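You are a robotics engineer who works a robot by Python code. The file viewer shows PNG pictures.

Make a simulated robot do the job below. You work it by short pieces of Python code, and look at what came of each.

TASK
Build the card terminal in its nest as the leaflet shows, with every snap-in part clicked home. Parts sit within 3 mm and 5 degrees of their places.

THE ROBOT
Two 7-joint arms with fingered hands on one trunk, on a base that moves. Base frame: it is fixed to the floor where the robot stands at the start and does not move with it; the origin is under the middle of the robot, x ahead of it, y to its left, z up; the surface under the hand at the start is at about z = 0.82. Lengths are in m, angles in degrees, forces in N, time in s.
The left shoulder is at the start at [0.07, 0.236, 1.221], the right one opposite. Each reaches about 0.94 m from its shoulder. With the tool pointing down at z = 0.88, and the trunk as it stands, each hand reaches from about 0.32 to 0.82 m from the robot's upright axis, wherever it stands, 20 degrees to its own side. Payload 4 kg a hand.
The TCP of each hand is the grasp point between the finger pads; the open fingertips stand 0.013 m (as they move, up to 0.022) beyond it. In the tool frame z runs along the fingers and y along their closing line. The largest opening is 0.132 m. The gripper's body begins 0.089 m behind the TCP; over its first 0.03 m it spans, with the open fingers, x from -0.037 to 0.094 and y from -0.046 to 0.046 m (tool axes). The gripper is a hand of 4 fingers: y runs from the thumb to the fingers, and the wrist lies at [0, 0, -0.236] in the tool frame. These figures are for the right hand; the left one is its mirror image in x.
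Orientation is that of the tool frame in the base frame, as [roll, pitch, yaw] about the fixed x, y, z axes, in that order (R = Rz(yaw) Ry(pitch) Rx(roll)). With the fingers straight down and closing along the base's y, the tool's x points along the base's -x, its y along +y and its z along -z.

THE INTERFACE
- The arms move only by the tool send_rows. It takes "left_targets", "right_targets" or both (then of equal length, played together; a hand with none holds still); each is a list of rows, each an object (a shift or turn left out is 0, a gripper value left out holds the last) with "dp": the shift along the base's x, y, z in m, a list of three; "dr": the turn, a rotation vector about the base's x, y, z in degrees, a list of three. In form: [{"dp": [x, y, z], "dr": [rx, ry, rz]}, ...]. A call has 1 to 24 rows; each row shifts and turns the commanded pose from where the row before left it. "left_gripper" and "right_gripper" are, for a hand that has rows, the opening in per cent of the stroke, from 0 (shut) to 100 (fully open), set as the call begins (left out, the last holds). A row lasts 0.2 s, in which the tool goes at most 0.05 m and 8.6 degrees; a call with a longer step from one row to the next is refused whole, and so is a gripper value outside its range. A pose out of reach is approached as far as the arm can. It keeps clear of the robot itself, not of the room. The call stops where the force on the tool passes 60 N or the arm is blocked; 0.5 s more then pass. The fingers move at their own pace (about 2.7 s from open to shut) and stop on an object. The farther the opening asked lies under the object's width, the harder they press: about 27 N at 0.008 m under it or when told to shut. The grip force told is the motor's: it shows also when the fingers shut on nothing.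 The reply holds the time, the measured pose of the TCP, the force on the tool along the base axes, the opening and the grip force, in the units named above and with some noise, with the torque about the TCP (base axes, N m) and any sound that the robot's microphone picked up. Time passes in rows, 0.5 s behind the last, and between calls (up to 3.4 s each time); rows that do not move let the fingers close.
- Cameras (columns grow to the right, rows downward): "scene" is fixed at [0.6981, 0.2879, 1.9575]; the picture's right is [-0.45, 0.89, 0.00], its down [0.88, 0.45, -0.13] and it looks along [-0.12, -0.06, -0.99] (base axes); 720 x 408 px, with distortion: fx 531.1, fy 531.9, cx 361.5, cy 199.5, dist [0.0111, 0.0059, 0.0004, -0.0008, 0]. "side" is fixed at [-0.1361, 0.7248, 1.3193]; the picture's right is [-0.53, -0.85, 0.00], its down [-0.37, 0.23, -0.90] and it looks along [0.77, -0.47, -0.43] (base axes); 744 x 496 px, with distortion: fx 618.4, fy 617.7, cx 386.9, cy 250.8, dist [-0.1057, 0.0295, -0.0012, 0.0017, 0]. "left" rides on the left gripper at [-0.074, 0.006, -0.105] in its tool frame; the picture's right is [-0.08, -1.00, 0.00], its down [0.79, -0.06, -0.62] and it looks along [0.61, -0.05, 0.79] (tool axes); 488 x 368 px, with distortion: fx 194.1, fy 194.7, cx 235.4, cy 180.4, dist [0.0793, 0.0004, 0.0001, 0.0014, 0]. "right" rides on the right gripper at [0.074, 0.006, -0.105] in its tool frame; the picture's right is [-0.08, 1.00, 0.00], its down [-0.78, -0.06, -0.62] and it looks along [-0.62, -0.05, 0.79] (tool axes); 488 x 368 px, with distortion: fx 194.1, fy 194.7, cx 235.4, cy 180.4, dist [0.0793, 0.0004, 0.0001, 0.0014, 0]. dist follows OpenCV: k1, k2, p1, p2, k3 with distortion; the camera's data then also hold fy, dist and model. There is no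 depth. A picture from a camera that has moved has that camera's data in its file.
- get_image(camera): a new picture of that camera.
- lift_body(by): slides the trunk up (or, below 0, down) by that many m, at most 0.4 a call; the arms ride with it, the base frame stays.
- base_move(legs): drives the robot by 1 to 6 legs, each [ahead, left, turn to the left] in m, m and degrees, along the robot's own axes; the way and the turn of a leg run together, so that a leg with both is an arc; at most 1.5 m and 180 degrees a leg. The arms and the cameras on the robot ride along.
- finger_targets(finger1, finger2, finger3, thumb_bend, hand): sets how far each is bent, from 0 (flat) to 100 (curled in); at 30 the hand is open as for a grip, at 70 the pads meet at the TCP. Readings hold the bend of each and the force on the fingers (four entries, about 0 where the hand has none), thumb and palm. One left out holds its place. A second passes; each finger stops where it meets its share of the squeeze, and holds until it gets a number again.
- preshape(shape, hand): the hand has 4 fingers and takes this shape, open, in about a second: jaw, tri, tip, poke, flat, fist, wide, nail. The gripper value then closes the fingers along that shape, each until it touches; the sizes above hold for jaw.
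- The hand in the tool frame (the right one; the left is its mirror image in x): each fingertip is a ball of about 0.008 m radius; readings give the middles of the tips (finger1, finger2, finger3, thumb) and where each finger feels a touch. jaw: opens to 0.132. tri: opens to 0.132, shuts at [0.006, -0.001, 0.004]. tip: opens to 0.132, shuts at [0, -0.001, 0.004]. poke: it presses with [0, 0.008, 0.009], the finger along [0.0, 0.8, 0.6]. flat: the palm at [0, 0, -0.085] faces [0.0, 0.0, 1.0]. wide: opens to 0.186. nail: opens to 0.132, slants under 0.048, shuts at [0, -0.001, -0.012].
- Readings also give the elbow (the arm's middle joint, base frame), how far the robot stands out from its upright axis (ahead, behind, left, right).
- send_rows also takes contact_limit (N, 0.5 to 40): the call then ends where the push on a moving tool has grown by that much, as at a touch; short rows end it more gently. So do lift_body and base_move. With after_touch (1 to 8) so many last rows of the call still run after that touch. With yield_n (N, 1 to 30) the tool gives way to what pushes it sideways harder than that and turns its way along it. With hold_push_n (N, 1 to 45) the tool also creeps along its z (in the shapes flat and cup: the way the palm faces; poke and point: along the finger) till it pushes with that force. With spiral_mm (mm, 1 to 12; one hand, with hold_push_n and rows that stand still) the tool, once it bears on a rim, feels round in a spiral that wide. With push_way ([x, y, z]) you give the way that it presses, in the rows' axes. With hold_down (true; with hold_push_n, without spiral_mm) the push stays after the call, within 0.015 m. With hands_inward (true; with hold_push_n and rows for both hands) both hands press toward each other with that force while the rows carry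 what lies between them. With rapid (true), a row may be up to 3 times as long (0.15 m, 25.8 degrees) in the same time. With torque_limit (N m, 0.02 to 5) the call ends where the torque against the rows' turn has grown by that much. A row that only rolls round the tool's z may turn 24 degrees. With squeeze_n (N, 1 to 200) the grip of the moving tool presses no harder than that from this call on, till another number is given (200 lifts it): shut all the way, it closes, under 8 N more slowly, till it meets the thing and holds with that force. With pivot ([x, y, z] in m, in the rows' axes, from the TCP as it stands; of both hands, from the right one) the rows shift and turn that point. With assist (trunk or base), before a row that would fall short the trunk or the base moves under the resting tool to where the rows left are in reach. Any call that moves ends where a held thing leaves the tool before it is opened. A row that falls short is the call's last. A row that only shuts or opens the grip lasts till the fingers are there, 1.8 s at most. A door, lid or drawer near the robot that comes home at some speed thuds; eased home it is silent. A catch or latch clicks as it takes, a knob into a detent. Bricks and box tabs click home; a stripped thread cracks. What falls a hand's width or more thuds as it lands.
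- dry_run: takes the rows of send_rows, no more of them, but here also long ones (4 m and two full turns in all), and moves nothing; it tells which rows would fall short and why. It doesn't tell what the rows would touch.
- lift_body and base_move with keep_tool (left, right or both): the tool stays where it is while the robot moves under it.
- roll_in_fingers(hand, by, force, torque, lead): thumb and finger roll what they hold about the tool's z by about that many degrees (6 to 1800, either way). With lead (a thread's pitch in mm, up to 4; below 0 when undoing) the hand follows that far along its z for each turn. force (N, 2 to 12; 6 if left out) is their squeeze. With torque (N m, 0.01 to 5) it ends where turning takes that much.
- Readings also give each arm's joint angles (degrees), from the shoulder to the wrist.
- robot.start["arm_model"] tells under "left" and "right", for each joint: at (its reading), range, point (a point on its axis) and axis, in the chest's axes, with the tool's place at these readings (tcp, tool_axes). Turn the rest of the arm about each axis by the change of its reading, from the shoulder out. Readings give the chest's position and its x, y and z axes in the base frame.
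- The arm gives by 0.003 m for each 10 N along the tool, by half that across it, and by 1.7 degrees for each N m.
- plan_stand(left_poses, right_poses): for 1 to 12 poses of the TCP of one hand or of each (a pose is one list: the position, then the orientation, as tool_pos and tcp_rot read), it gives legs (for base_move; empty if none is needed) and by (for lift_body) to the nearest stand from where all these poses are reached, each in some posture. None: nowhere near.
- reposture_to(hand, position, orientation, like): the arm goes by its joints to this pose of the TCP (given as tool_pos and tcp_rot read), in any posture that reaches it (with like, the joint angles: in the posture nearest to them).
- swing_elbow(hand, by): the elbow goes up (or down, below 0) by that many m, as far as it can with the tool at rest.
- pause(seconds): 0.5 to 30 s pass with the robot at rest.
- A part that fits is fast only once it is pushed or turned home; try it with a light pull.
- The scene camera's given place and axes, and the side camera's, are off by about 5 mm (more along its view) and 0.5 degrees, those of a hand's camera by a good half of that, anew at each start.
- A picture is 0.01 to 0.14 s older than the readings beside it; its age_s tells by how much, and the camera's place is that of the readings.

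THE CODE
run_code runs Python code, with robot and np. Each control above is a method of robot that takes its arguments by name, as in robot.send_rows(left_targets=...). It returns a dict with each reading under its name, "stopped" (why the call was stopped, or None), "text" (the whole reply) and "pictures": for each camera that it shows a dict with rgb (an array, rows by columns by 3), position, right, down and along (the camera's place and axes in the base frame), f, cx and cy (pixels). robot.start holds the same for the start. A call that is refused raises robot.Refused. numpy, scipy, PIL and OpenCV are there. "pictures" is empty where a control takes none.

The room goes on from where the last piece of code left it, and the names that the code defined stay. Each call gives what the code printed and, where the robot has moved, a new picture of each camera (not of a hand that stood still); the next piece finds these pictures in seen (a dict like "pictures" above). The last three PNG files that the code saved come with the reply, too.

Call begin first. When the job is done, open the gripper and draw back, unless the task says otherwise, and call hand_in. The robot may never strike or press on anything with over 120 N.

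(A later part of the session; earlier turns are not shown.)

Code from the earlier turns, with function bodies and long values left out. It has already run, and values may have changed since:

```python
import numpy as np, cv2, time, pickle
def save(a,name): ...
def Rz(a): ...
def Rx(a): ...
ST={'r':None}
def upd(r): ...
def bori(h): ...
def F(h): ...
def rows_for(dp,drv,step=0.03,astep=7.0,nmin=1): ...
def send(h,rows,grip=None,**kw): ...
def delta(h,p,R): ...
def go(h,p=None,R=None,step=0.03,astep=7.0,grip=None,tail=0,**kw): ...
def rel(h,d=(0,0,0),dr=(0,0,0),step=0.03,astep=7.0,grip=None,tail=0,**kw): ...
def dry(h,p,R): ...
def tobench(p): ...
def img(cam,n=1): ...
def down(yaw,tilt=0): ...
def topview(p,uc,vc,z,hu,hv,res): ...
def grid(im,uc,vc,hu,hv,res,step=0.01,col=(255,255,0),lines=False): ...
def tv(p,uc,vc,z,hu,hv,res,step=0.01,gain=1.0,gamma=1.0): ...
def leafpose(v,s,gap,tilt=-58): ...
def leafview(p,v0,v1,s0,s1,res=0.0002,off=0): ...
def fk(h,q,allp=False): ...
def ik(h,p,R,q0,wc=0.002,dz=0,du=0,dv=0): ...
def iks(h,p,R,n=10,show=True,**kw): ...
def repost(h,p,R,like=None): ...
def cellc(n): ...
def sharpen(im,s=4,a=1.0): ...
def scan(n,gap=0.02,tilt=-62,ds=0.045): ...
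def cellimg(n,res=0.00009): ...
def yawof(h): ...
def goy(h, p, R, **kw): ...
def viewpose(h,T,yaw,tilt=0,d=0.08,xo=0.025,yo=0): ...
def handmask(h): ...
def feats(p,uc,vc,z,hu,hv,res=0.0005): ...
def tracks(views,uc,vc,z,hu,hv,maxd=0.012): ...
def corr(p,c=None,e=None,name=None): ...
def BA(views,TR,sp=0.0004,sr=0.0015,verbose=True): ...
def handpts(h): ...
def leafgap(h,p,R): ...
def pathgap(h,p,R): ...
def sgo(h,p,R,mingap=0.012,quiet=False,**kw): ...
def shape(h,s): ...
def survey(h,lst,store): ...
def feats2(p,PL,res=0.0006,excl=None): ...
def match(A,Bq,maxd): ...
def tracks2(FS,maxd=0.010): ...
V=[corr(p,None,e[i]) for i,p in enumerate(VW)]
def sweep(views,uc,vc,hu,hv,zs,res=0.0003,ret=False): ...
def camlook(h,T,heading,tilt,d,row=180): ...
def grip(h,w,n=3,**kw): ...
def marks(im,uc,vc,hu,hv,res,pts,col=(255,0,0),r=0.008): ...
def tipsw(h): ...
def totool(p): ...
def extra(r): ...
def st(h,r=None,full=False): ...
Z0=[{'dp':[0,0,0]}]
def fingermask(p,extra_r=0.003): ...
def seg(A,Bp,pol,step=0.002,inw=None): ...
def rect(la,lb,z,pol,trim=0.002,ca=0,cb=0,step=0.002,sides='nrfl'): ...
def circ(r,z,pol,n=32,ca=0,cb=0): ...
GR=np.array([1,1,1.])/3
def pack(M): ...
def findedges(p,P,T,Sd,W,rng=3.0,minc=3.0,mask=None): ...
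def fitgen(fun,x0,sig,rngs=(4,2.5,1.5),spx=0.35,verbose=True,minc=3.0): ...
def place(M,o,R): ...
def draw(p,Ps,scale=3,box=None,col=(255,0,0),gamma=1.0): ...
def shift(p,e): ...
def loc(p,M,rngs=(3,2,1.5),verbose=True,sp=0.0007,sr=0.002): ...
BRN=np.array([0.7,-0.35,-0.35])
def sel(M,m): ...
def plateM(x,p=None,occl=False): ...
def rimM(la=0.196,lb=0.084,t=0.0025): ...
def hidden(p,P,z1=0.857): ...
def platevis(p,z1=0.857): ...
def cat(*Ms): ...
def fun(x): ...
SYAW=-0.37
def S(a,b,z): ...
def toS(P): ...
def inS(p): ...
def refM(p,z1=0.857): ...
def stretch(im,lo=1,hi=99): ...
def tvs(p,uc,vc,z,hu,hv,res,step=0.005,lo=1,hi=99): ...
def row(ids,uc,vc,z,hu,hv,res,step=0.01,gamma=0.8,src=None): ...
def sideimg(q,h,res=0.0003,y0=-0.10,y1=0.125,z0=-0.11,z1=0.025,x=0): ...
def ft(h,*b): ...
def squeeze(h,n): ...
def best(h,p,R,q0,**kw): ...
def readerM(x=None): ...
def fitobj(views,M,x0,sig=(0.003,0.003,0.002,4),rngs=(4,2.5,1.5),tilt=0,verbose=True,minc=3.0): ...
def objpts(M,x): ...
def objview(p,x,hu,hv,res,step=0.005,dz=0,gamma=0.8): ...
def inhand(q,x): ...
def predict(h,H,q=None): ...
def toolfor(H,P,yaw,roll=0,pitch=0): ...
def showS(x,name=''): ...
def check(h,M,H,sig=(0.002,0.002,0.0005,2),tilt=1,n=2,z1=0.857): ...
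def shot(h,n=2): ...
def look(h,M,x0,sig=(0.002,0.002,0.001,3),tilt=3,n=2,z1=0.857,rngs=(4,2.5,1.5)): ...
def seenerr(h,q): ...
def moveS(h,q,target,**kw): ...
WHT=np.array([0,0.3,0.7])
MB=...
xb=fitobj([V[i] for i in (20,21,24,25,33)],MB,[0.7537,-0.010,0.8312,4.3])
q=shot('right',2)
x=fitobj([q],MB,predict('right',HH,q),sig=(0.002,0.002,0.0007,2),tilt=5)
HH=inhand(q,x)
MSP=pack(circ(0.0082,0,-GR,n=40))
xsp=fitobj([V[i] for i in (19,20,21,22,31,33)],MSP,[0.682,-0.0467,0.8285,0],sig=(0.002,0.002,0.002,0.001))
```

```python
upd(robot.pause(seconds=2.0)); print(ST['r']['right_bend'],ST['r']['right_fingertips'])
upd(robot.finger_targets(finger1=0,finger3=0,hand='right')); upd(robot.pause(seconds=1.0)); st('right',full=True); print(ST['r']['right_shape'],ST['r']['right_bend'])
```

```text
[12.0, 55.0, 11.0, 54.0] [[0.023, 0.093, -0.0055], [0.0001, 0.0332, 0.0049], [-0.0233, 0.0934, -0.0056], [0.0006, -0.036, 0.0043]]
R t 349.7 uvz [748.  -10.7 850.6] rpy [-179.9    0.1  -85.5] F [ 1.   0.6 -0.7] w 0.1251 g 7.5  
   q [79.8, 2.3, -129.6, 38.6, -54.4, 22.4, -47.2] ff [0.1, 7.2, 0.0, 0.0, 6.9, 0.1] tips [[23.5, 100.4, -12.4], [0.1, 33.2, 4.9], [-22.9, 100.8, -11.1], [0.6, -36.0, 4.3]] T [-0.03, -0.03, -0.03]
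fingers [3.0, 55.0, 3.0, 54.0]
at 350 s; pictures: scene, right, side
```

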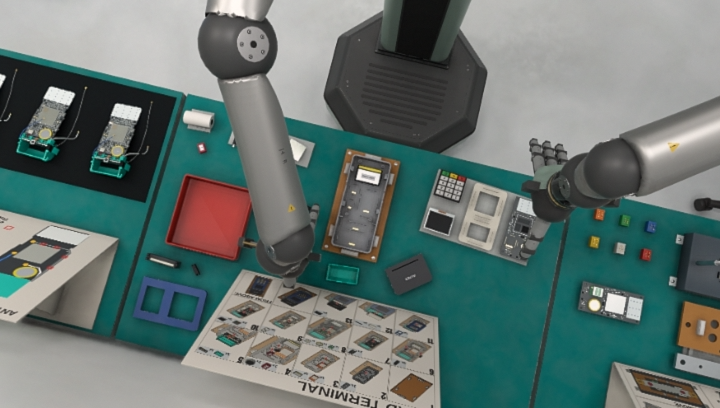

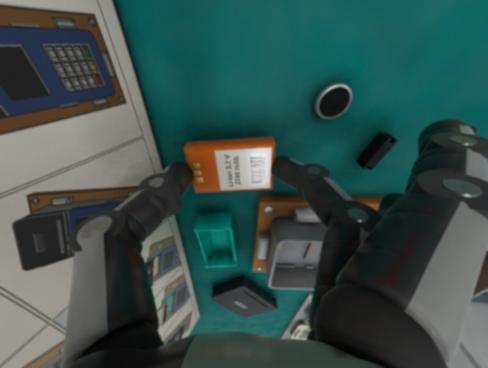

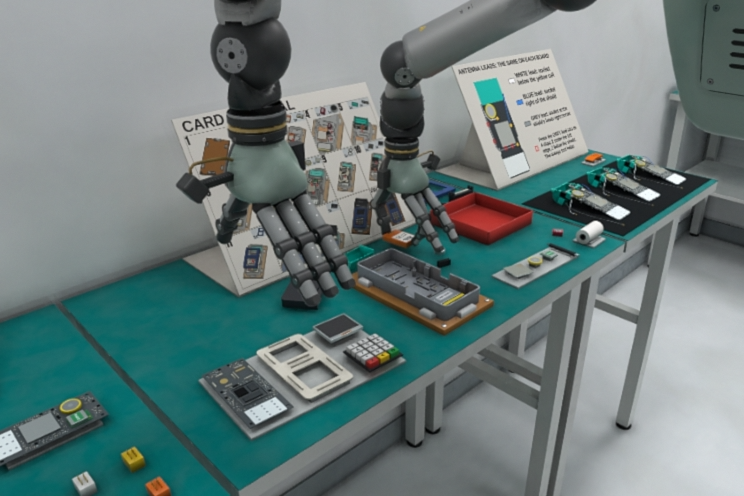

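```python
def level(H,h):
    x=predict(h,H); R=bori(h); return H[0],R.T@Rz(x[3])
HH=level(HH,'right')
rel('right',[-0.02,0,0.045],step=0.01)
p,R=toolfor(HH,S(-0.0045,0.013,0.89),SYAW); sgo('right',p,R,step=0.02)
p,R=toolfor(HH,S(-0.0045,0.013,0.868),SYAW); sgo('right',p,R,step=0.01)
q,x=check('right',MB,HH)
def align(h,M,H,a,b,z,yaw=0,n=2,tol=0.0004,z1=0.857,q=None,x=None,**kw):
    for i in range(n+1):
        if q is None or i>0: q,x=check(h,M,H,z1=z1)
        d=S(a,b,z)-x[:3]; dy=(SYAW+yaw-x[3]+180)%360-180
        if i==n or (np.abs(d[:2]).max()<tol and abs(d[2])<0.001 and abs(dy)<0.5): break
        if abs(dy)<0.3: dy=0
        o=x[:3]-q['tcp']; d=d+o-Rz(dy)@o
        r=rel(h,d,(0,0,dy),step=0.004,tail=1,**kw)
        if r['stopped']: st(h); q,x=check(h,M,H,z1=z1); break
    return q,x
q,x=align('right',MB,HH,-0.0045,0.013,0.854,q=q,x=x,contact_limit=3)
save(draw(q,[objpts(MB,x),refM(q)[0]],3,(100,0,400,300),gamma=0.7),'a.png')
```

```text
R t 354.2 uvz [608.6 109.9 894.5] rpy [180.    0.  -90.3] F [-0.3  0.2 -0.8] w 0.1251 g 6.9  
R t 355.7 uvz [609.5 108.3 871.1] rpy [180.    0.  -90.3] F [ 0.1 -0.1  0. ] w 0.1251 g 7.0  
part in shell frame mm [ -4.51  12.75 868.3 ] yaw -0.35 roll -0.3 pitch 0.9
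   tcp (seen) [ -5.11  13.01 872.21] read [ -4.82  13.17 871.1 ] in hand [ 0.26 -0.59  3.91]
part in shell frame mm [ -3.66  12.97 852.93] yaw 0.15 roll 0.1 pitch 1.2
   tcp (seen) [ -4.26  13.22 856.73] read [ -5.42  13.71 857.  ] in hand [ 0.25 -0.59  3.8 ]
part in shell frame mm [ -4.62  13.05 854.5 ] yaw 0.22 roll -0.2 pitch 1.1
   tcp (seen) [ -5.21  13.3  858.38] read [ -6.38  13.11 858.  ] in hand [ 0.25 -0.59  3.88]
at 358 s; pictures: scene, right, side, a.png
```

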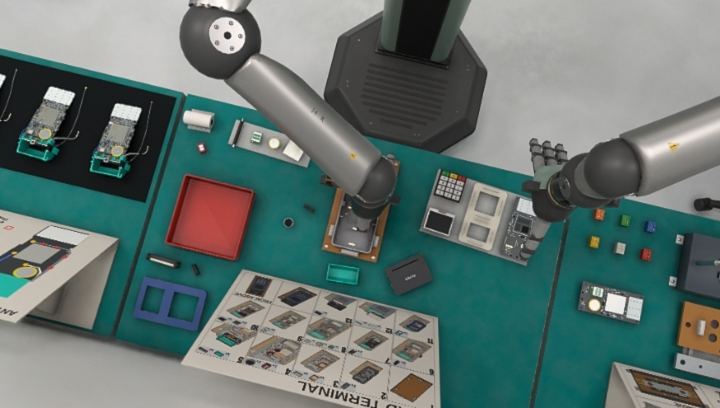

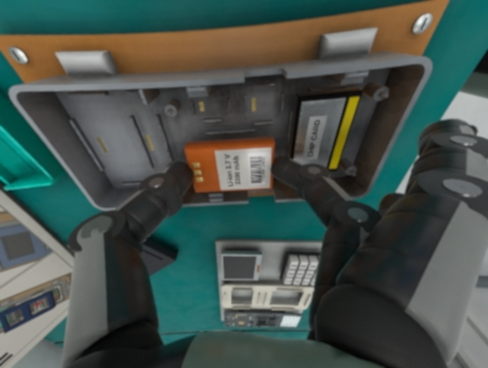

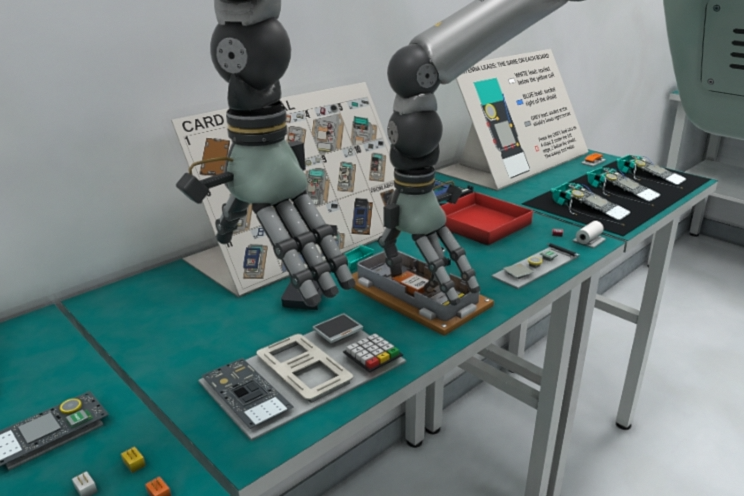

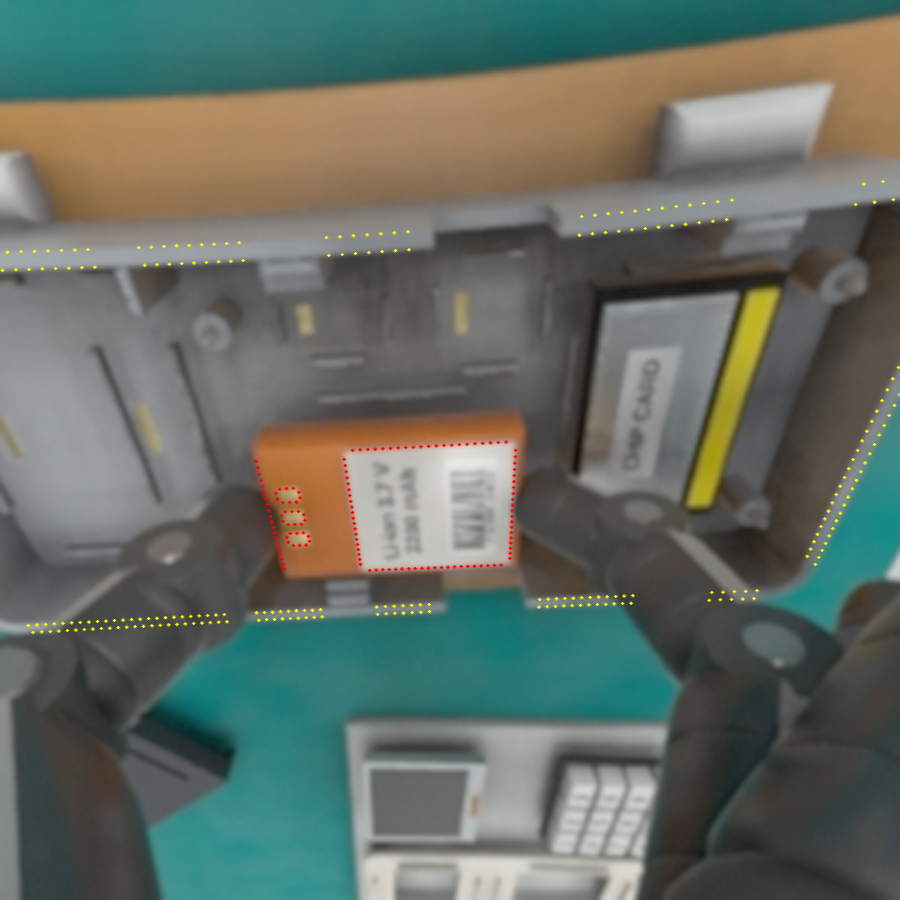

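```python
rel('right',[-0.0003,0,-0.011],step=0.001,contact_limit=3); st('right',full=True); print(ST['r'].get('right_touch'))
q,x=check('right',MB,HH,tilt=3)
save(draw(q,[objpts(MB,x)],3,(100,0,400,300),gamma=0.7),'a.png')
```

```text
R t 360.9 uvz [608.1 107.7 848.2] rpy [179.9  -0.1 -89.8] F [0.  0.9 0.4] w 0.1241 g 8.0 STOP: stopped in row 12 (right hand): the force on the tool changed by as much as was asked; the comm 
   q [80.1, 5.6, -117.5, 74.1, -60.1, -2.2, -20.0] ff [0.0, 8.6, 0.0, 0.0, 6.6, 0.0] tips [[22.5, 101.2, -11.6], [0.1, 33.2, 4.9], [-23.3, 102.3, -12.6], [-0.1, -35.4, 4.3]] T [0.01, 0.0, -0.03]
[None, [-0.0009, 0.0289, 0.0052], None, [-0.0009, -0.0296, 0.0058]]
part in shell frame mm [ -4.73  12.4  846.  ] yaw 0.20 roll 0.1 pitch 2.3
   tcp (seen) [ -5.04  12.65 849.79] read [ -6.2   12.56 848.2 ] in hand [ 0.25 -0.3   3.8 ]
at 361 s; pictures: scene, right, side, a.png
```

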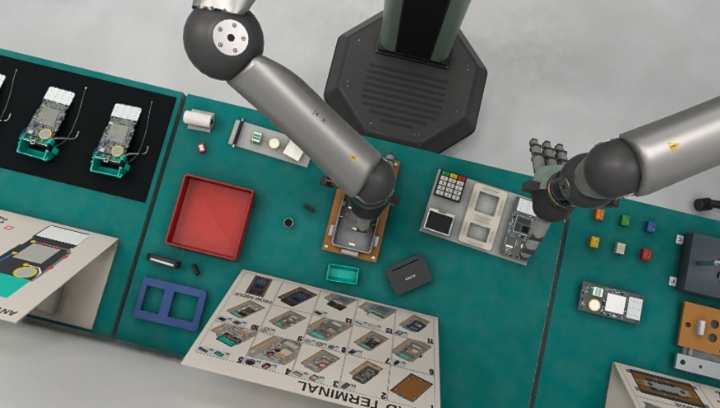

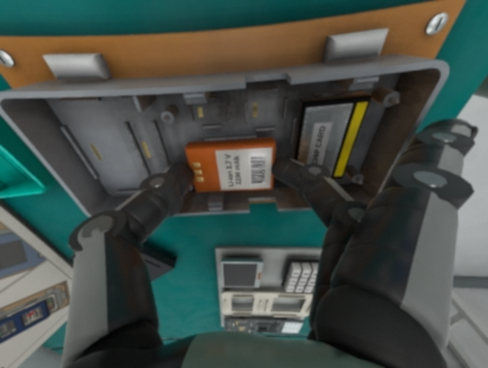

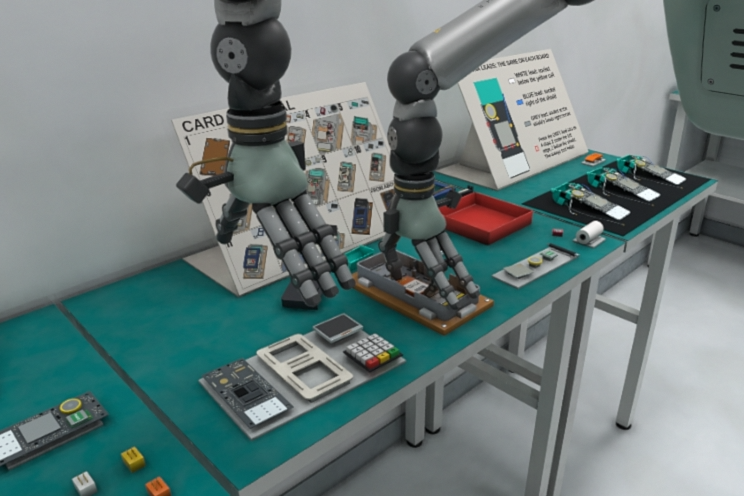

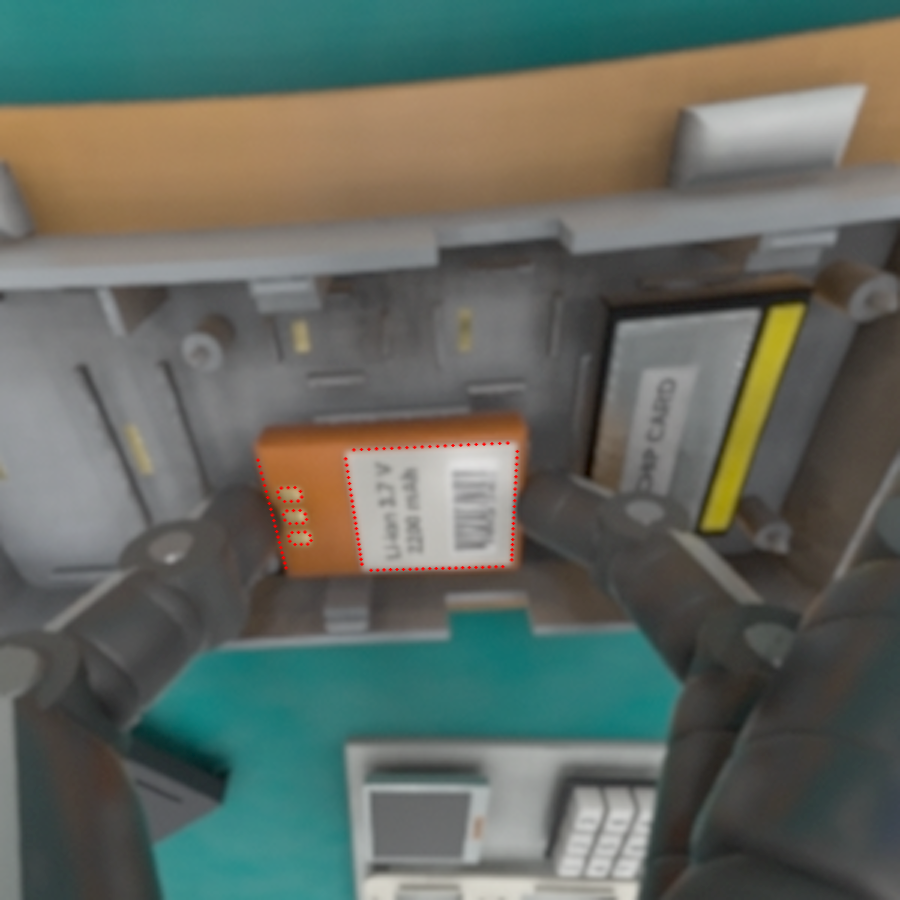

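```python
upd(robot.finger_targets(finger2=53,thumb_bend=51,hand='right')); st('right',full=True)
rel('right',[0,0,0.004],step=0.002); st('right',full=True)
rel('right',[0,0,0.035],step=0.008); st('right')
q,x=look('right',MB,np.r_[S(-0.005,0.013,0.844),SYAW,0,0],tilt=4)
save(draw(q,[objpts(MB,x)],3,(100,0,400,300),gamma=0.7),'a.png')
```

```text
R t 362.2 uvz [609.4 108.  850. ] rpy [179.9  -0.1 -89.8] F [ 1.6 -0.3  2.5] w 0.1266 g 3.1  
   q [80.1, 5.6, -117.4, 74.2, -60.1, -2.3, -20.0] ff [1.1, 4.7, 0.0, 0.0, 0.1, 0.0] tips [[23.1, 99.3, -8.3], [-0.5, 34.2, 3.9], [-23.3, 102.3, -12.6], [0.5, -41.1, 4.5]] T [-0.04, 0.1, -0.01]
R t 363.1 uvz [608.3 108.4 853.3] rpy [179.9  -0.1 -89.8] F [0.1 0.6 1. ] w 0.1252 g 0.2  
   q [80.4, 5.9, -117.2, 74.8, -60.4, -2.3, -19.8] ff [0.4, 0.5, 0.0, 0.1, 0.0, 0.0] tips [[22.9, 98.2, -8.3], [-0.2, 35.8, 4.9], [-23.3, 102.3, -12.6], [0.5, -41.1, 4.5]] T [0.02, 0.0, -0.01]
R t 364.8 uvz [607.4 108.2 887.2] rpy [179.9  -0.1 -89.8] F [ 0.  -0.3 -0.9] w 0.1158 g 0.0  
part in shell frame mm [ -4.8   12.57 845.21] yaw -0.16 roll 1.3 pitch 0.6
   tcp (seen) [ -6.7   12.81 888.21] read [ -6.91  13.03 887.2 ]
at 365 s; pictures: scene, right, side, a.png
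```

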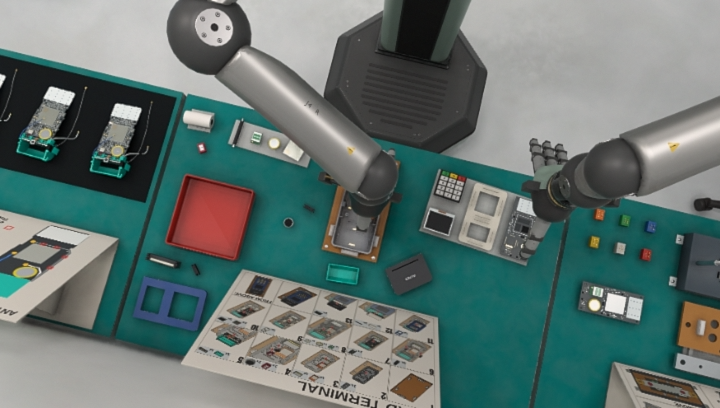

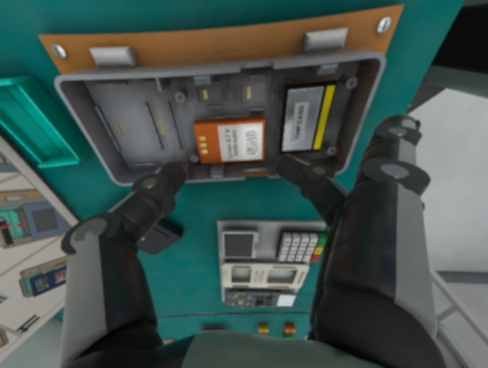

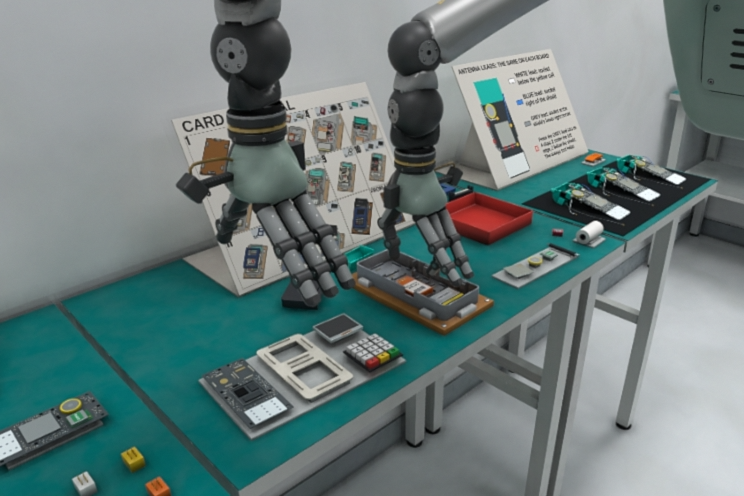

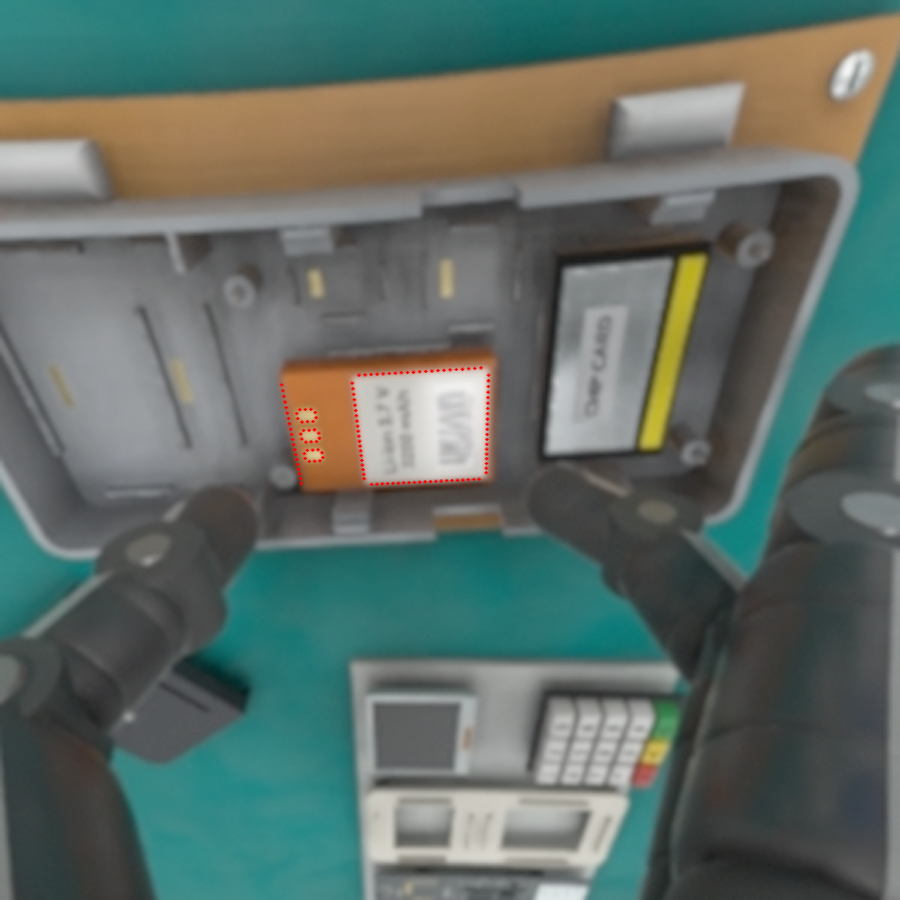

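```python
def press(h,P,yaw,forces=(4,10),above=0.006,rise=0.03,travel=None,roll=0):
    """P: the spot on the surface (bench frame)"""
    R=down(yaw)@Rx(roll); t=np.array(ST['r'][h+'_fingertips'][3])
    p=np.array(P)+[0,0,0.0105]-R@t
    if travel: sgo(h,p+[0,0,travel],R,quiet=True,astep=8)
    sgo(h,p+[0,0,above],R,step=0.01,quiet=True)
    heard=[]
    for f in forces:
        r=rel(h,[0,0,-(above+0.006) if f==forces[0] else -0.008],step=0.001,contact_limit=f); st(h); heard+=extra(r)
        if any('snap' in s or 'click' in s for s in heard): break
    print('   thumb low point z %.1f'%((tipsw(h)[3][2]-0.0105)*1000),'heard',heard)
    if rise: rel(h,[0,0,rise],step=0.01)
    return heard
squeeze('right',200); shape('right','poke'); upd(robot.pause(seconds=0.6))
press('right',S(-0.005,0.013,0.845),-90)
shape('right','jaw')
q,x=look('right',MB,np.r_[S(-0.005,0.013,0.844),SYAW,0,0],tilt=4)
```

```text
R t 371.9 uvz [610.6 110.  858. ] rpy [179.9  -0.1 -89.7] F [-1.1 -0.7  3.5] w 0.0 g 0.0 STOP: stopped in row 12 (right hand): the force on the tool changed by as much as was asked; the comm ['heard: snap']
   thumb low point z 843.8 heard ['heard: snap']
part in shell frame mm [ -5.07  12.56 845.19] yaw -0.27 roll 1.6 pitch 0.4
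   tcp (seen) [ -3.97  12.98 887.71] read [ -4.27  13.35 886.6 ]
at 374 s; pictures: scene, right, side
```

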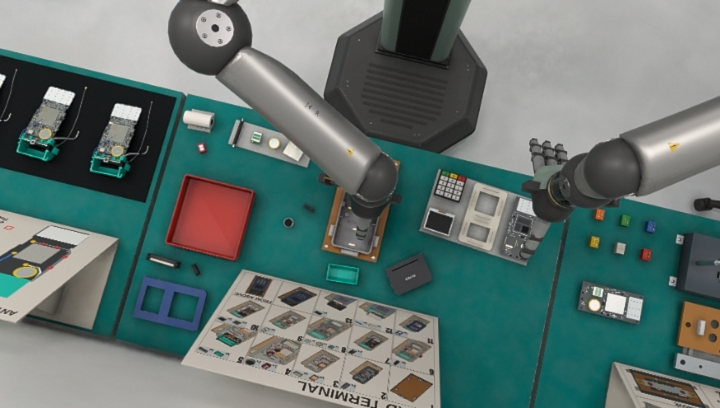

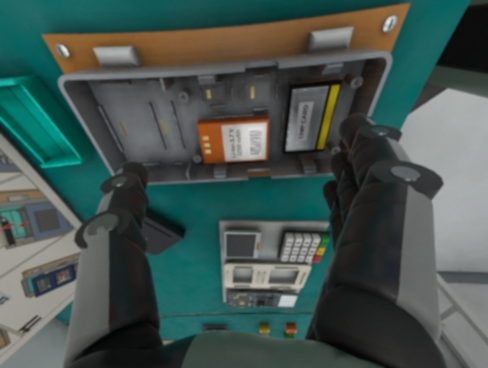

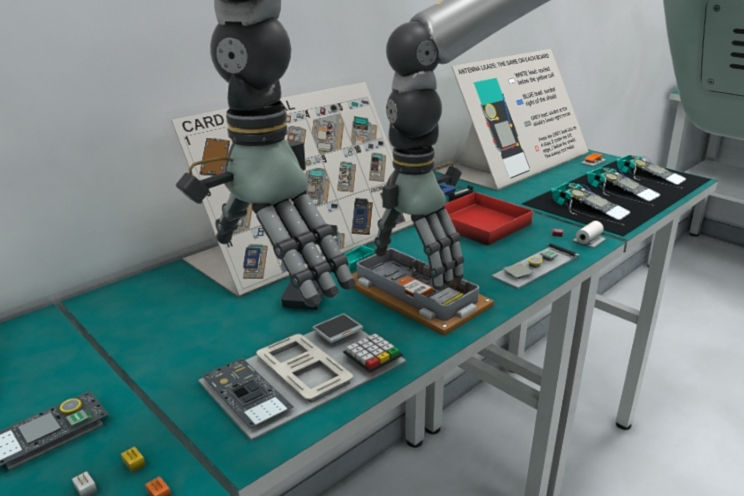

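```python
def hover(h,M,x0,yawoff,w,dz=0.022,shape_='tip',sig=(0.003,0.003,0.0005,2),off=(0,0),high=0.905,mingap=0.004,n=2,rngs=(4,2.5,1.5)):
    R=down(x0[3]+yawoff); o=R@np.array([off[0],off[1],0])
    if shape_: shape(h,shape_)
    grip(h,w,n=2)
    sgo(h,[x0[0]-o[0],x0[1]-o[1],high],R,astep=8,quiet=True,mingap=mingap)
    sgo(h,[x0[0]-o[0],x0[1]-o[1],x0[2]+dz],R,step=0.015,mingap=mingap)
    q=shot(h,n); x=fitobj([q],M,x0[:4],sig=sig,rngs=rngs); print('   part in tool',(inhand(q,x)[0]*1000).round(2),'tips',(q['tips']*1000).round(1).tolist())
    return q,x
def descend(h,q,x,want,limit=2.5,yawoff=None):
    """move so that the part's origin comes to 'want' in the tool frame"""
    d=x[:3]-q['R']@np.array(want)-q['tcp']; dy=0
    if yawoff is not None: dy=(x[3]+yawoff-np.degrees(np.arctan2(q['R'][1,0],q['R'][0,0]))+180)%360-180
    rel(h,[d[0],d[1],d[2]*0.3],(0,0,dy),step=0.004)
    r=rel(h,[0,0,d[2]*0.7],step=0.002,contact_limit=limit); st(h); return r
rel('right',[0,0,0.02])
xsp=np.array([0.6863,-0.0483,0.828,0,0,0])
q,x=hover('right',MSP,xsp,-90,0.030,sig=(0.003,0.003,0.0005,0.001))
save(draw(q,objpts(MSP,x),4,(100,60,400,260)),'a.png')
```

```text
R t 381.6 uvz [687.1 -49.4 847.4] rpy [-179.9    0.1  -90.1] F [-0.4 -1.  -0.5] w 0.0311 g 0.1  
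  fit n 40 inl 1.00 med 0.07
  obj mm [686.7  -47.54 827.98] yaw,roll,pitch [ 0. -0.  0.] sd [0.13 0.32 0.47] [0. 0. 0.]
   part in tool [-1.84  0.57 20.87] tips [[23.3, 102.6, -11.9], [0.6, 22.7, 4.9], [-23.1, 102.3, -11.6], [-0.5, -25.6, 3.2]]
at 382 s; pictures: scene, right, side, a.png
```

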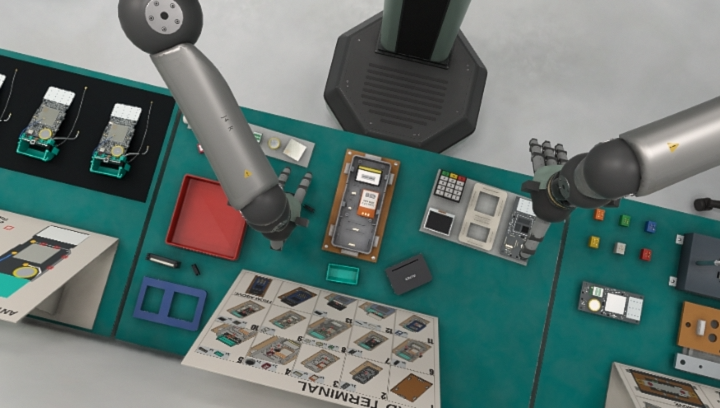

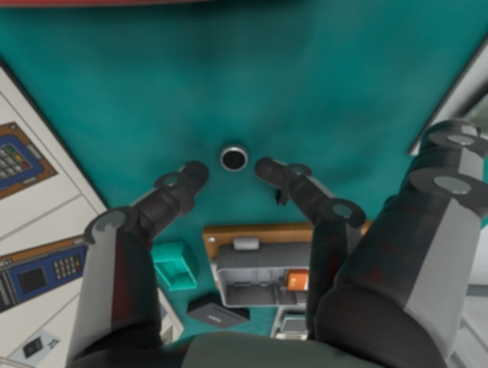

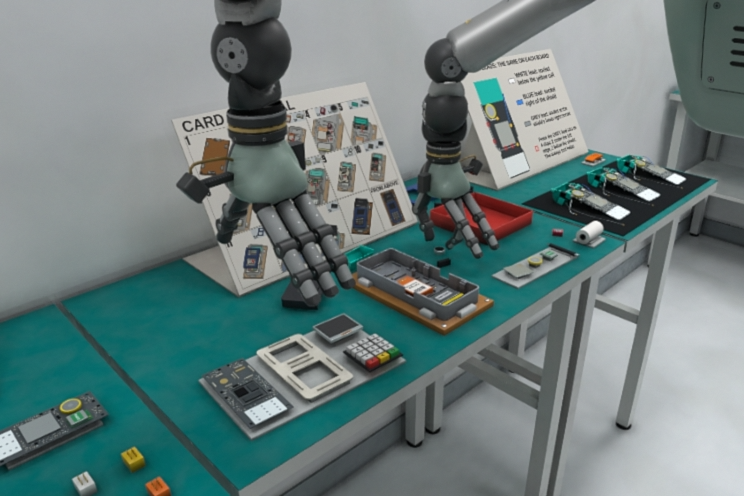

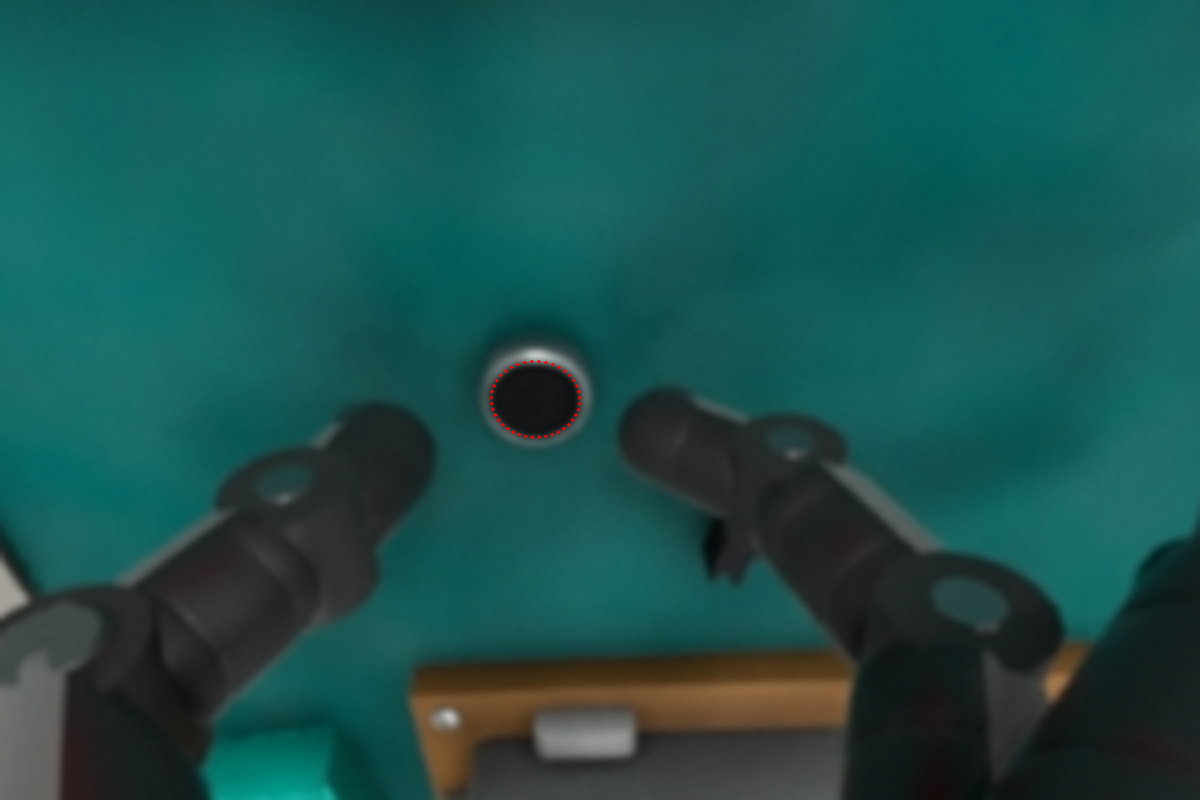

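```python
descend('right',q,x,[0,-0.0008,0.0075])
send('right',Z0*5,hold_push_n=1.5); st('right')
q=shot('right',1); x=fitobj([q],MSP,x[:4],sig=(0.003,0.003,0.0005,0.001),verbose=False); print('part in tool',inhand(q,x)[0]*1000)
grip('right',0.010,n=8,squeeze_n=5); st('right',full=True); print(ST['r'].get('right_touch'))
q=shot('right',2); x=fitobj([q],MSP,x[:4],sig=(0.003,0.003,0.0005,0.001),verbose=False); HH=inhand(q,x); print('part in tool',HH[0]*1000)
rel('right',[0,0,0.012],step=0.003); st('right',full=True)
q=shot('right',2); x=fitobj([q],MSP,predict('right',HH,q),sig=(0.002,0.002,0.0007,0.001),tilt=5); HH=inhand(q,x); print('part in tool',HH[0]*1000)
save(draw(q,objpts(MSP,x),4,(100,60,400,260)),'a.png')
```

```text
R t 383.8 uvz [685.9 -46.8 836.8] rpy [-179.9    0.2  -90.1] F [-0.6  1.  -0.2] w 0.0311 g 0.1  
R t 385.3 uvz [685.5 -46.4 834.5] rpy [-179.8    0.2  -90.1] F [-0.5  0.   2.1] w 0.0311 g 0.0  
part in tool [ 0.9877 -0.9858  6.5765]
R t 387.4 uvz [686.4 -46.9 835. ] rpy [-179.7    0.3  -90.1] F [ 1.5 -0.2  3.4] w 0.0134 g 5.1  
   q [79.7, 18.0, -120.5, 63.3, -54.9, 5.1, -40.4] ff [0.0, 4.2, 0.0, 0.0, 6.7, 0.0] tips [[22.1, 87.9, -1.4], [-0.3, 14.4, 5.6], [-22.9, 87.7, -1.1], [-0.8, -18.3, 4.1]] T [0.03, -0.03, -0.03]
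[None, [-0.0002, 0.009, 0.0068], None, [0.0012, -0.0142, 0.0103]]
part in tool [ 1.0079 -1.448   7.1286]
R t 389.1 uvz [685.9 -46.6 844.8] rpy [-179.9    0.2  -90. ] F [0.3 0.4 0.1] w 0.0105 g 0.1 STOP: stopped in row 4 (right hand): the held thing left the tool; the commanded pose is now the meas 
   q [80.8, 18.7, -120.0, 65.0, -56.0, 5.0, -39.8] ff [0.0, 0.0, 0.0, 0.0, 0.1, 0.0] tips [[23.0, 101.9, -11.7], [0.3, 12.8, 4.8], [-23.3, 97.9, -8.9], [0.3, -15.1, 3.3]] T [-0.02, -0.02, 0.04]
  fit n 1 inl 1.00 med 0.09
  obj mm [687.84 -47.62 837.68] yaw,roll,pitch [0.07 0.16 0.23] sd [1.51 1.51 0.7 ] [0.   4.98 4.98]
part in tool [ 1.3552 -1.7962  7.1482]
at 389 s; pictures: scene, right, side, a.png
```

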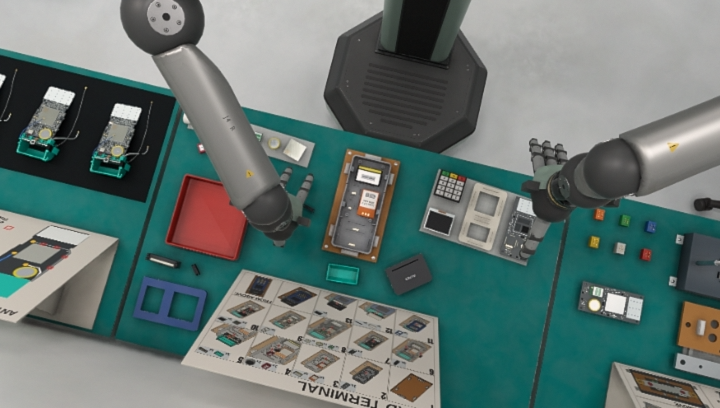

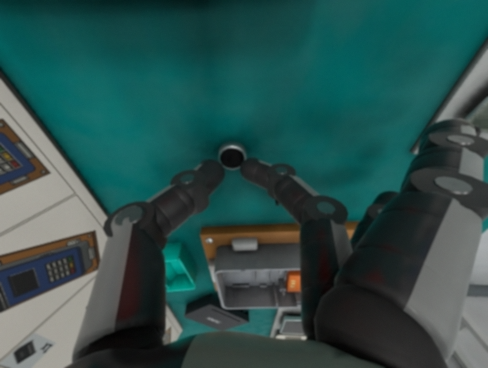

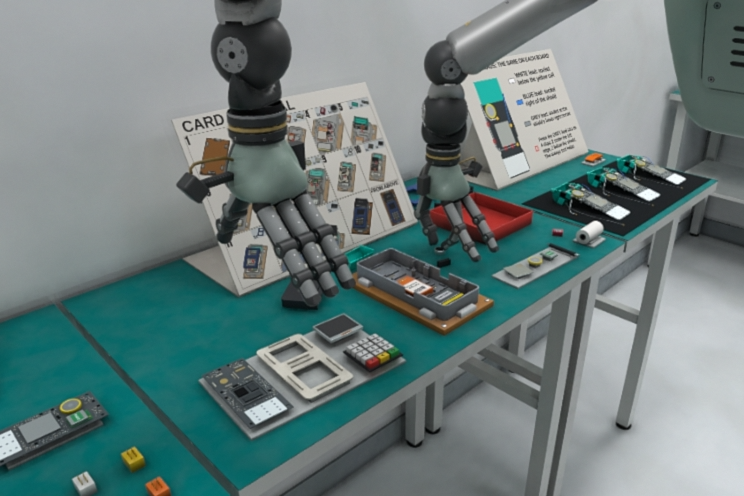

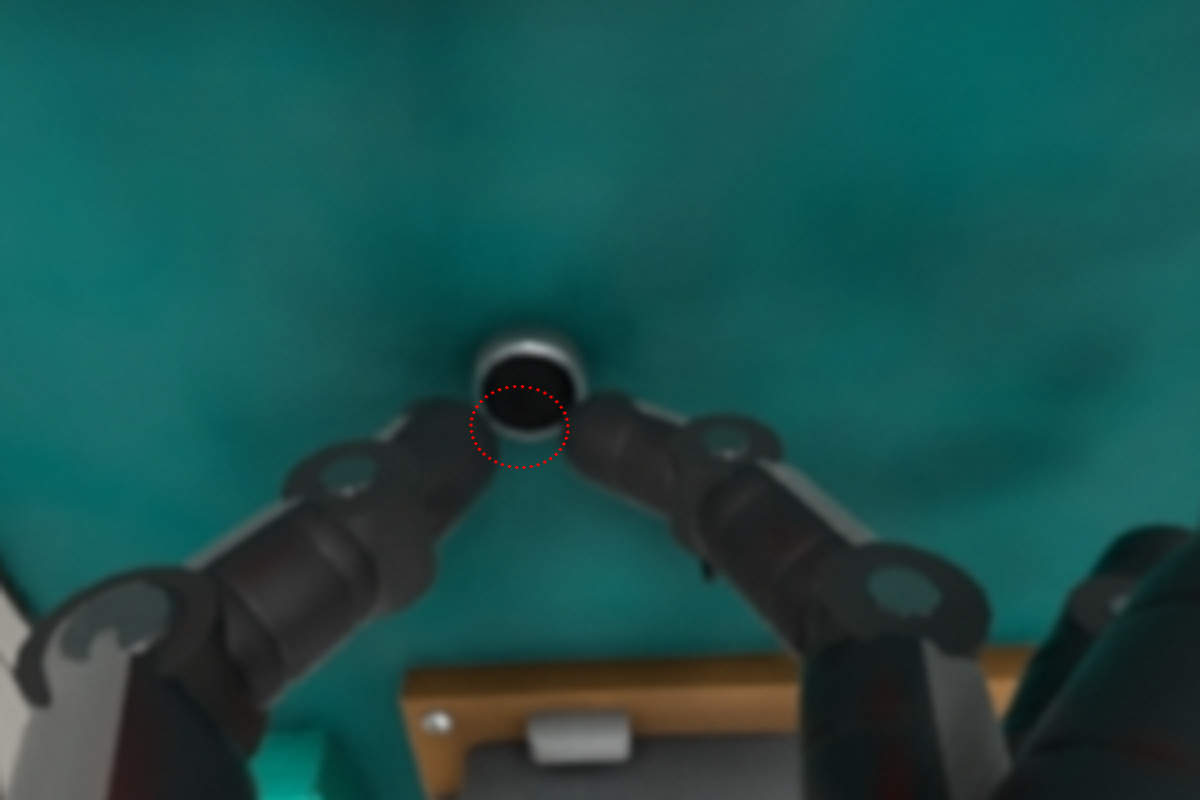

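```python
rel('right',[0,0,0.015]); squeeze('right',200)
q,x=hover('right',MSP,np.array([0.6865,-0.0475,0.828,0,0,0]),-90,0.030,dz=0.012,shape_='nail',high=0.86,sig=(0.003,0.003,0.0005,0.001))
tp=q['tips']; ym=(tp[1,1]+tp[3,1])/2+0.0005
descend('right',q,x,[0,ym,-0.007])
send('right',Z0*7,hold_push_n=3); st('right',full=True); print(ST['r'].get('right_touch'))
q=shot('right',1); x=fitobj([q],MSP,x[:4],sig=(0.003,0.003,0.0005,0.001),verbose=False); print('part in tool',inhand(q,x)[0]*1000)
save(draw(q,objpts(MSP,x),4,(100,60,400,260)),'a.png')
```

```text
R t 395.5 uvz [686.9 -47.7 839.4] rpy [180.   -0.2 -90. ] F [ 1.   0.6 -0.2] w 0.0297 g 0.0  
  fit n 40 inl 1.00 med 0.07
  obj mm [687.08 -49.   827.88] yaw,roll,pitch [ 0. -0.  0.] sd [0.12 0.32 0.46] [0. 0. 0.]
   part in tool [ 0.55  0.31 11.8 ] tips [[23.0, 101.9, -11.7], [0.4, 22.8, -9.9], [-22.9, 102.5, -11.7], [-0.9, -24.1, -12.1]]
R t 398.2 uvz [685.4 -48.4 820.5] rpy [180.   -0.2 -90. ] F [-0.6 -0.2  0.3] w 0.0297 g 0.2  
R t 399.7 uvz [685.3 -48.9 816.5] rpy [180.   -0.2 -90. ] F [-0.1 -1.3  2.4] w 0.03 g 0.0  
   q [77.5, 16.5, -120.8, 59.5, -54.2, 5.5, -41.9] ff [0.1, 1.6, 0.1, 0.0, 1.0, 0.1] tips [[23.0, 101.9, -11.7], [0.1, 22.9, -11.1], [-22.9, 102.5, -11.7], [0.1, -23.8, -13.7]] T [-0.03, 0.01, 0.0]
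[None, [-0.0004, 0.0183, -0.0033], None, [0.0004, -0.0234, -0.0033]]
part in tool [  0.0557  -0.3857 -11.365 ]
at 400 s; pictures: scene, right, side, a.png
```

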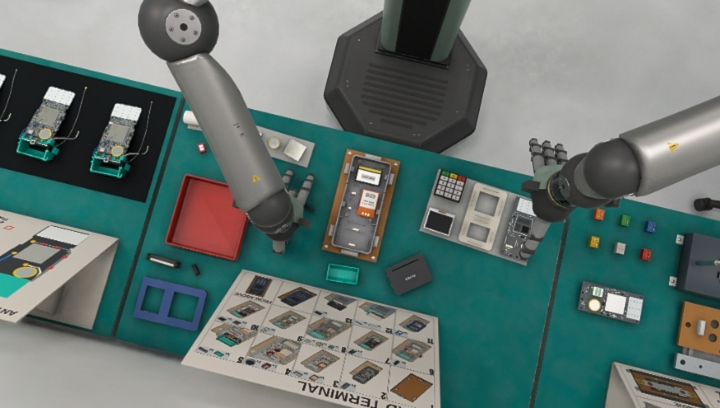

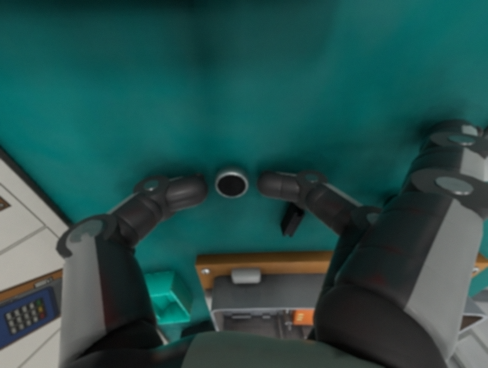

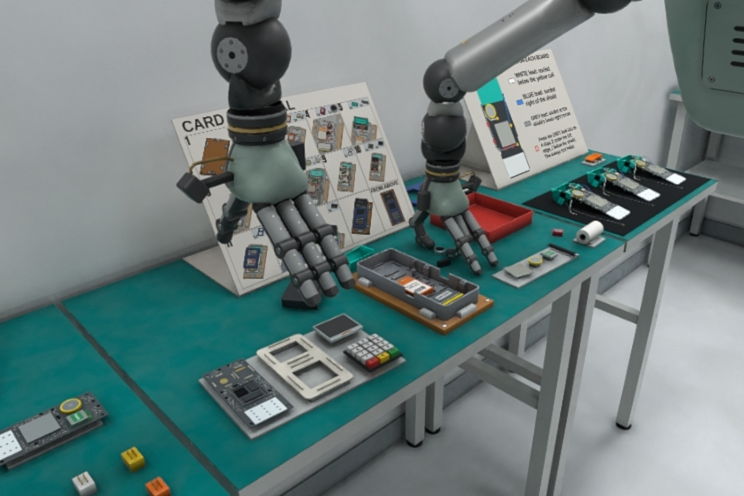

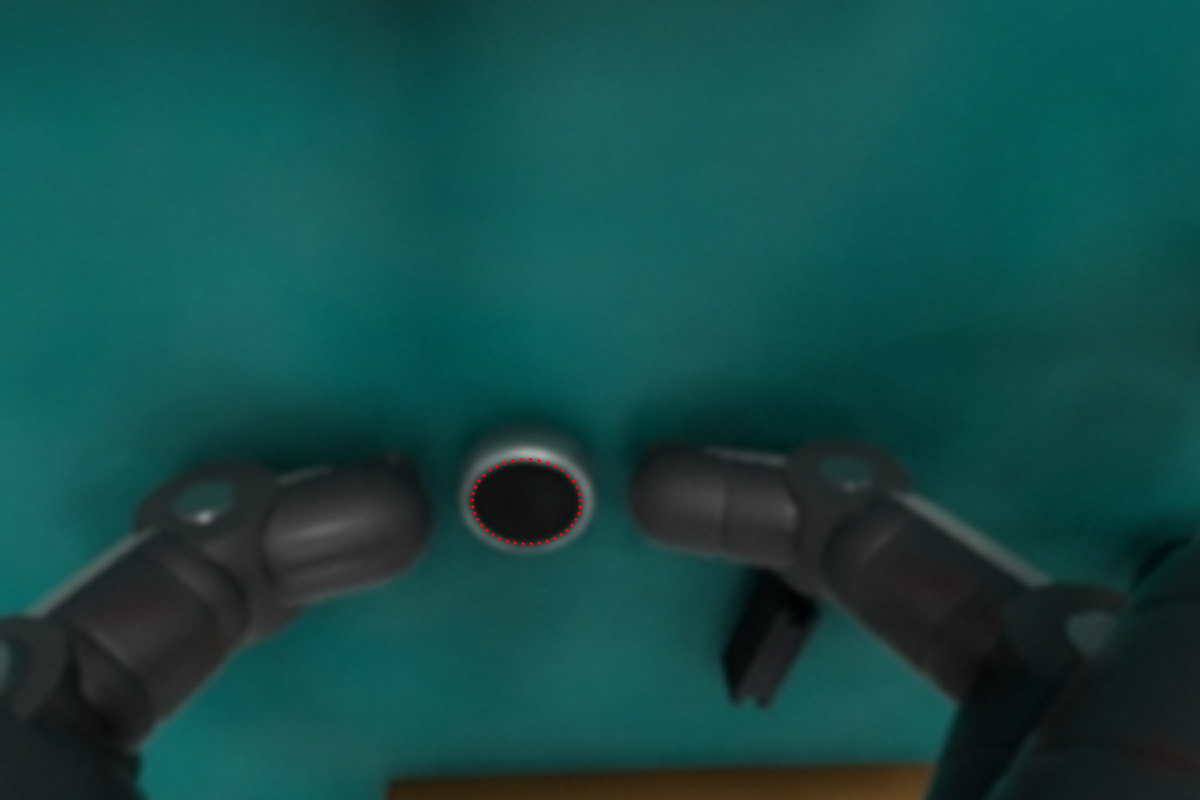

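```python
send('right',Z0*10,grip=0,squeeze_n=5,hold_push_n=3); st('right',full=True); print(ST['r'].get('right_touch'))
q=shot('right',2); x=fitobj([q],MSP,x[:4],sig=(0.003,0.003,0.0007,0.001),verbose=False,tilt=3); HH=inhand(q,x); print('part in tool',HH[0]*1000,x)
qa=q
rel('right',[0,0,0.008],step=0.002); st('right',full=True); print(ST['r'].get('right_touch'))
q=shot('right',2); x=fitobj([q],MSP,predict('right',HH,q),sig=(0.002,0.002,0.0007,0.001),tilt=5); print('part in tool',inhand(q,x)[0]*1000)
save(np.hstack([draw(qa,[],5,(150,120,320,240),gamma=0.7),draw(q,objpts(MSP,x),5,(150,120,320,240),gamma=0.7)]),'a.png')
```

```text
R t 401.9 uvz [682.9 -47.6 816.2] rpy [179.1  -0.1 -89.9] F [-3.   0.4  5.3] w 0.0157 g 4.7  
   q [77.4, 16.0, -120.9, 58.8, -54.9, 6.6, -42.2] ff [2.3, 4.1, 2.5, 0.0, 3.9, 0.0] tips [[23.1, 97.0, -6.8], [-0.6, 13.8, -11.0], [-23.0, 98.0, -7.2], [-0.4, -17.9, -13.4]] T [-0.08, 0.47, 0.01]
[[0.0232, 0.0966, -0.0001], [-0.0008, 0.0087, -0.0112], [-0.0234, 0.097, -0.0012], [0.0007, -0.0107, -0.0098]]
part in tool [  0.8135  -1.6547 -11.1963] [ 0.6847 -0.0484  0.828   0.     -0.5987  2.2362]
R t 403.2 uvz [684.  -47.7 823.4] rpy [179.4  -0.4 -89.9] F [-1.4  1.1  3.1] w 0.0154 g 5.1  
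   q [78.3, 16.7, -120.5, 60.5, -55.4, 5.8, -41.6] ff [1.3, 4.2, 1.5, 0.0, 3.8, 0.0] tips [[22.6, 87.3, -1.7], [-0.6, 13.8, -11.0], [-23.5, 87.4, -1.3], [-0.4, -17.9, -13.4]] T [-0.05, 0.21, -0.03]
[[0.0233, 0.0864, 0.0058], [-0.0003, 0.0075, -0.0114], [-0.0233, 0.0878, 0.0056], [-0.0003, -0.0106, -0.0097]]
  fit n 22 inl 1.00 med 0.04
  obj mm [685.94 -48.53 834.94] yaw,roll,pitch [ 0.   -0.83  4.04] sd [0.24 0.53 0.66] [0.   1.35 2.37]
part in tool [  0.8844  -1.6266 -11.2088]
at 403 s; pictures: scene, right, side, a.png
```

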